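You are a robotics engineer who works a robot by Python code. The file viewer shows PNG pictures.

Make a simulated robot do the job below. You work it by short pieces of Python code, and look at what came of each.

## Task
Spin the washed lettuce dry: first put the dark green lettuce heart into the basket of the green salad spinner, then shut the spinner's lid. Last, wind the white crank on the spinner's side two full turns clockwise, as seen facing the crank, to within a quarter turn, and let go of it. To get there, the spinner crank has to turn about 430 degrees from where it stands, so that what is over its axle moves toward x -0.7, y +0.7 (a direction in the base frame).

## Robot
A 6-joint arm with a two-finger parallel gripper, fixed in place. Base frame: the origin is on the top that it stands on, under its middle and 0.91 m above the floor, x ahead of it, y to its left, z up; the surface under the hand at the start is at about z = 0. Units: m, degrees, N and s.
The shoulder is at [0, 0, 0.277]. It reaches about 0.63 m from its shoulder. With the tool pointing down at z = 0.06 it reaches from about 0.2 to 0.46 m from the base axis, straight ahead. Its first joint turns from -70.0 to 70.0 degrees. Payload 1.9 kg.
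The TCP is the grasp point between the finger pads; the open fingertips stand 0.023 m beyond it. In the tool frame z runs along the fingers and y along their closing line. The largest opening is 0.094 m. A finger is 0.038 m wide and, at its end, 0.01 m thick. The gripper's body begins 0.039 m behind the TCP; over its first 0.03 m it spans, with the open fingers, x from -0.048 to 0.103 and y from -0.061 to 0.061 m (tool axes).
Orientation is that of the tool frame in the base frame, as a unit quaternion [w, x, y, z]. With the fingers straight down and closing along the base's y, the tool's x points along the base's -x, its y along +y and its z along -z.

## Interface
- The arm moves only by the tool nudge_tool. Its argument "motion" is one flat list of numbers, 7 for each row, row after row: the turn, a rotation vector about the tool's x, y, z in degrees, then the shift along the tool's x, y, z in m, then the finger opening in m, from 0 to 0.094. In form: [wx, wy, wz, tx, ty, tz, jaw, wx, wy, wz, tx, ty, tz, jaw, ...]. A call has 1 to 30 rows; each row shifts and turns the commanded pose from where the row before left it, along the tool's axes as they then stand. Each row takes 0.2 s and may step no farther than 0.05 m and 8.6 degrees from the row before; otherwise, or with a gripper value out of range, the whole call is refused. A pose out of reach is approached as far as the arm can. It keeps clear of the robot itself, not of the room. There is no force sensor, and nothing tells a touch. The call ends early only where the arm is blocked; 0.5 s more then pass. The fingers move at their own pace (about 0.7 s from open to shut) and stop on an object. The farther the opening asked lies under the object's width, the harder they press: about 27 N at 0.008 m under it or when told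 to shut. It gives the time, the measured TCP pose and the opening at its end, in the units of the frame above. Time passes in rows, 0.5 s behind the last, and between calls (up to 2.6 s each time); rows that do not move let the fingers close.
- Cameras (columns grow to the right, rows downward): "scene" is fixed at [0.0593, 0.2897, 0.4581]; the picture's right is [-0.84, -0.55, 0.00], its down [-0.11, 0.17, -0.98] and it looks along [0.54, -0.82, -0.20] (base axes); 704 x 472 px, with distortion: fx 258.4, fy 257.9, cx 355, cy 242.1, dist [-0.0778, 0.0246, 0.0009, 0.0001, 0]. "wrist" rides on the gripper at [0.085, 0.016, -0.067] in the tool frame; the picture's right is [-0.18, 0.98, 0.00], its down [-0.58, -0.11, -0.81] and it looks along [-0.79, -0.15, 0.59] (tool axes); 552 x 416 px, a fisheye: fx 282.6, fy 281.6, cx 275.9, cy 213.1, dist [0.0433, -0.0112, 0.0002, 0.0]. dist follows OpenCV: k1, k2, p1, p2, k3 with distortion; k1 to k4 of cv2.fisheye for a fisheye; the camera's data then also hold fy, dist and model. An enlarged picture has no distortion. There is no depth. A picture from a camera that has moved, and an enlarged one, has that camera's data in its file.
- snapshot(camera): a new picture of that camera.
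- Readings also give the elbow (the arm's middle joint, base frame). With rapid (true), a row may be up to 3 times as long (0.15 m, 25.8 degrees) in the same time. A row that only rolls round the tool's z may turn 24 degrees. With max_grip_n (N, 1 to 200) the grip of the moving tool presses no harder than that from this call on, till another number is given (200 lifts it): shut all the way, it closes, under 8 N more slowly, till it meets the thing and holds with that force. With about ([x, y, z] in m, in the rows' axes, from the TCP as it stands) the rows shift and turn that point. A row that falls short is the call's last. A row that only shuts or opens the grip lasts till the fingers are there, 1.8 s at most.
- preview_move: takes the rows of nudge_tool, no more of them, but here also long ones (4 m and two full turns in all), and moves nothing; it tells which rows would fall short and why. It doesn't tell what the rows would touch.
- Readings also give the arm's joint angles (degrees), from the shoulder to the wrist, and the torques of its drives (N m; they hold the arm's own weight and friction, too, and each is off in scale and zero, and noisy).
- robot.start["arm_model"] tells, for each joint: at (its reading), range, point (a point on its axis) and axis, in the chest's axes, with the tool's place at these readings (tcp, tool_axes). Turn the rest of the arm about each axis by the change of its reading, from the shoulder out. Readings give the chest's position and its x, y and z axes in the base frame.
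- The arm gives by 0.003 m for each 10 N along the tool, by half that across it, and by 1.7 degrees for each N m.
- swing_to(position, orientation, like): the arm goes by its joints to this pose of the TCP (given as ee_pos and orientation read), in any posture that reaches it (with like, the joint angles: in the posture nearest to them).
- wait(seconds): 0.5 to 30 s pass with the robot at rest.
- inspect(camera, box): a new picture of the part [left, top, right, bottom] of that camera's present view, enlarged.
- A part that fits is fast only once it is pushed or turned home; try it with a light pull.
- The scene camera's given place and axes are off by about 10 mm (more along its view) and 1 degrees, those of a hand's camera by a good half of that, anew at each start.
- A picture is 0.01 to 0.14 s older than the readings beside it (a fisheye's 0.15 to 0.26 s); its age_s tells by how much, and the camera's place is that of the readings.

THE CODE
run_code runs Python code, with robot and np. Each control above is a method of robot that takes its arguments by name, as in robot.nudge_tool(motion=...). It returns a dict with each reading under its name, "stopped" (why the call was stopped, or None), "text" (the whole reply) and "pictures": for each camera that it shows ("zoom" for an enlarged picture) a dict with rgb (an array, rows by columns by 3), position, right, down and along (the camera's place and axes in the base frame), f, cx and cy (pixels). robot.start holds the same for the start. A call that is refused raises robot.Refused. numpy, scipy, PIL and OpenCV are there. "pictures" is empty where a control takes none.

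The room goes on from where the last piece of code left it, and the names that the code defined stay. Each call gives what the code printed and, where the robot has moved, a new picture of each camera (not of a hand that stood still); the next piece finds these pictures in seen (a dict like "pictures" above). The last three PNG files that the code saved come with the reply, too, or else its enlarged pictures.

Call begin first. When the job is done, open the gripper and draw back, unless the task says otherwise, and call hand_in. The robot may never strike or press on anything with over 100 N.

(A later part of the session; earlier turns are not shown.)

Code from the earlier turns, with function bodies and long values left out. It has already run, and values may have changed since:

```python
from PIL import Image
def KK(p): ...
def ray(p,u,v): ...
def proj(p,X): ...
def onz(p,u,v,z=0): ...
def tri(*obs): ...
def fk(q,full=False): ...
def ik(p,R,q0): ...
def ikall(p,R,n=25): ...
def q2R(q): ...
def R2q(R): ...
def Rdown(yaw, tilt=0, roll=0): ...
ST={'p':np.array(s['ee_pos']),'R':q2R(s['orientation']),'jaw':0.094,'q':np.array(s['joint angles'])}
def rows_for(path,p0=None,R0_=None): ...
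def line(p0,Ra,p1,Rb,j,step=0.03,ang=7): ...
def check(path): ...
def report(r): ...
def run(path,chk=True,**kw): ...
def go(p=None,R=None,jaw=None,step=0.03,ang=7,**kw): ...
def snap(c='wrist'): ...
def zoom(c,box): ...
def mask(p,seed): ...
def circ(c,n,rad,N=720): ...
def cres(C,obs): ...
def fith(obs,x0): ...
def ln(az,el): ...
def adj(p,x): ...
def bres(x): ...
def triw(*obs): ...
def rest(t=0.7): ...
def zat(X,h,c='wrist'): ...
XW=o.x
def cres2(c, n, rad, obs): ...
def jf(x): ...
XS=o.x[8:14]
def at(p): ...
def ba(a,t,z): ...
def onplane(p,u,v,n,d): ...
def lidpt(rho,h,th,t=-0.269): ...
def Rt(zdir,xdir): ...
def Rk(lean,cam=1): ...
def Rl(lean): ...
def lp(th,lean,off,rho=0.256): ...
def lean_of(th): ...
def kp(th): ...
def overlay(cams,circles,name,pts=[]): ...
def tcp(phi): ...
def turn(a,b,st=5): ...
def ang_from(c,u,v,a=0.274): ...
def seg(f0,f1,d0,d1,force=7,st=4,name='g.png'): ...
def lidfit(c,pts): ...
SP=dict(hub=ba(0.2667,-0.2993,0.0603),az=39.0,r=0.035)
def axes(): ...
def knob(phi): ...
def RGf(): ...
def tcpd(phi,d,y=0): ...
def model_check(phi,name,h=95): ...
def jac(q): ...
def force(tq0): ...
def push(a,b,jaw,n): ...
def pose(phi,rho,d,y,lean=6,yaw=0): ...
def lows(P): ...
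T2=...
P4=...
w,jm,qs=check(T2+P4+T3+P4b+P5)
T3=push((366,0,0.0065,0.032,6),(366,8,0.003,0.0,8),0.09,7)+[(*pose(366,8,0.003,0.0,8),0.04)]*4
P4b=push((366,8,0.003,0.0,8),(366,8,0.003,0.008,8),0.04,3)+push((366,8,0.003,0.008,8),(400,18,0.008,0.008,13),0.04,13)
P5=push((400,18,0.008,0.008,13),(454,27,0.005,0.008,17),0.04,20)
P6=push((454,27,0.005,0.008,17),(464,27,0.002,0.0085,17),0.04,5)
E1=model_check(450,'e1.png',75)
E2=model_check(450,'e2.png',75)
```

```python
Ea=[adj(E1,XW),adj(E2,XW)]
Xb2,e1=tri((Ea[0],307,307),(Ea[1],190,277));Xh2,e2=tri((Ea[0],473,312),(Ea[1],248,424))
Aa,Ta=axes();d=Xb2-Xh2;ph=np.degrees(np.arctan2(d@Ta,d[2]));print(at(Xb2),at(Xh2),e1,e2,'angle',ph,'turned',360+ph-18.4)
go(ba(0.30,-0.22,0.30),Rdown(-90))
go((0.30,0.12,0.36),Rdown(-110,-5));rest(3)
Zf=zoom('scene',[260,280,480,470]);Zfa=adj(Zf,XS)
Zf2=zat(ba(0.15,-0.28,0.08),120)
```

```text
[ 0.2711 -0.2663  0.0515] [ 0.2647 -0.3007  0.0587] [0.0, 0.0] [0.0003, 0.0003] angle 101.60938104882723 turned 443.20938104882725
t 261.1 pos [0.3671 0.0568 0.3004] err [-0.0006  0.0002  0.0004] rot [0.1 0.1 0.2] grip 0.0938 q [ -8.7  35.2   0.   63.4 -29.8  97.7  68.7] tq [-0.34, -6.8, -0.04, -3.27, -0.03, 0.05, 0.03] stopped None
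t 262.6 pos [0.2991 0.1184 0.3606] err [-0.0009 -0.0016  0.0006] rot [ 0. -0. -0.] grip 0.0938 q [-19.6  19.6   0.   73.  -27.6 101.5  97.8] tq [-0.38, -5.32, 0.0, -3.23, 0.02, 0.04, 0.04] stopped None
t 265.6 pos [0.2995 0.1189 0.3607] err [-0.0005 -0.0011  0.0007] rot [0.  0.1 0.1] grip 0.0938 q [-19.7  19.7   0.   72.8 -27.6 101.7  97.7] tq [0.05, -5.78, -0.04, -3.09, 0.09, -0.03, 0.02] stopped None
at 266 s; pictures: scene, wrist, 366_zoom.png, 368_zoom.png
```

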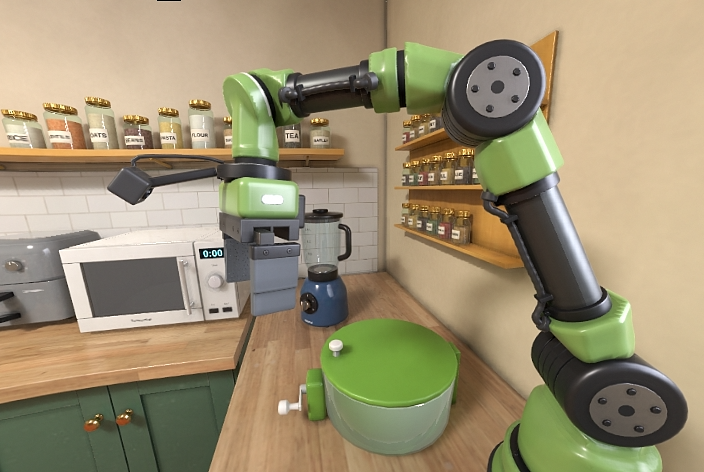

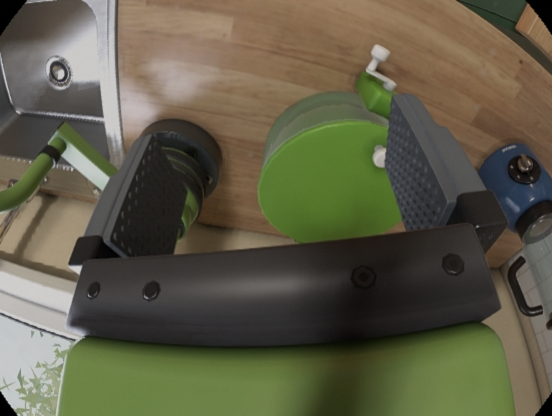

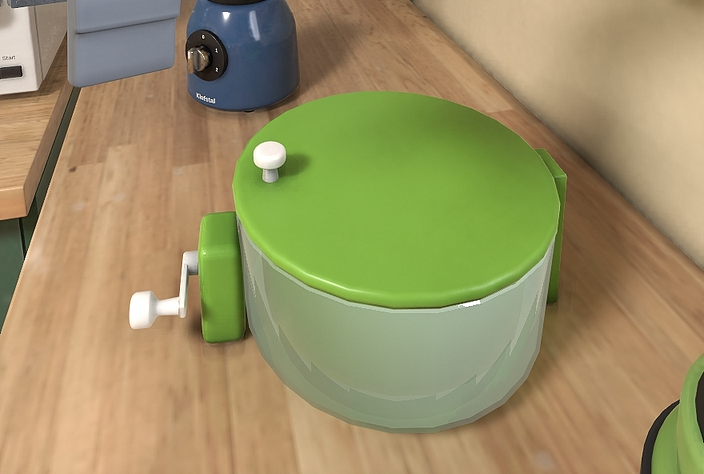

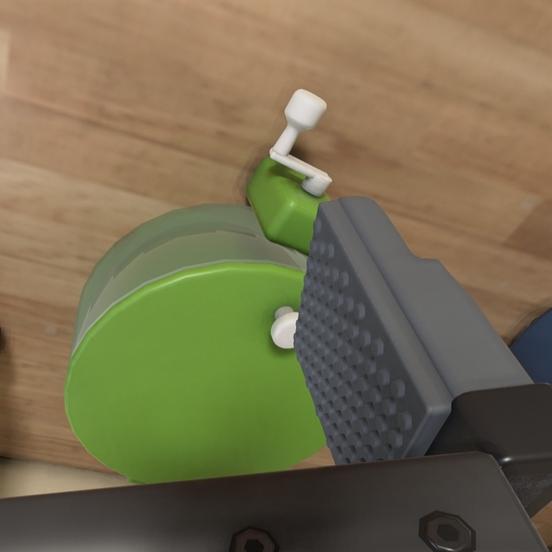

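Request:
hand_in()

```text
Handed in.
```

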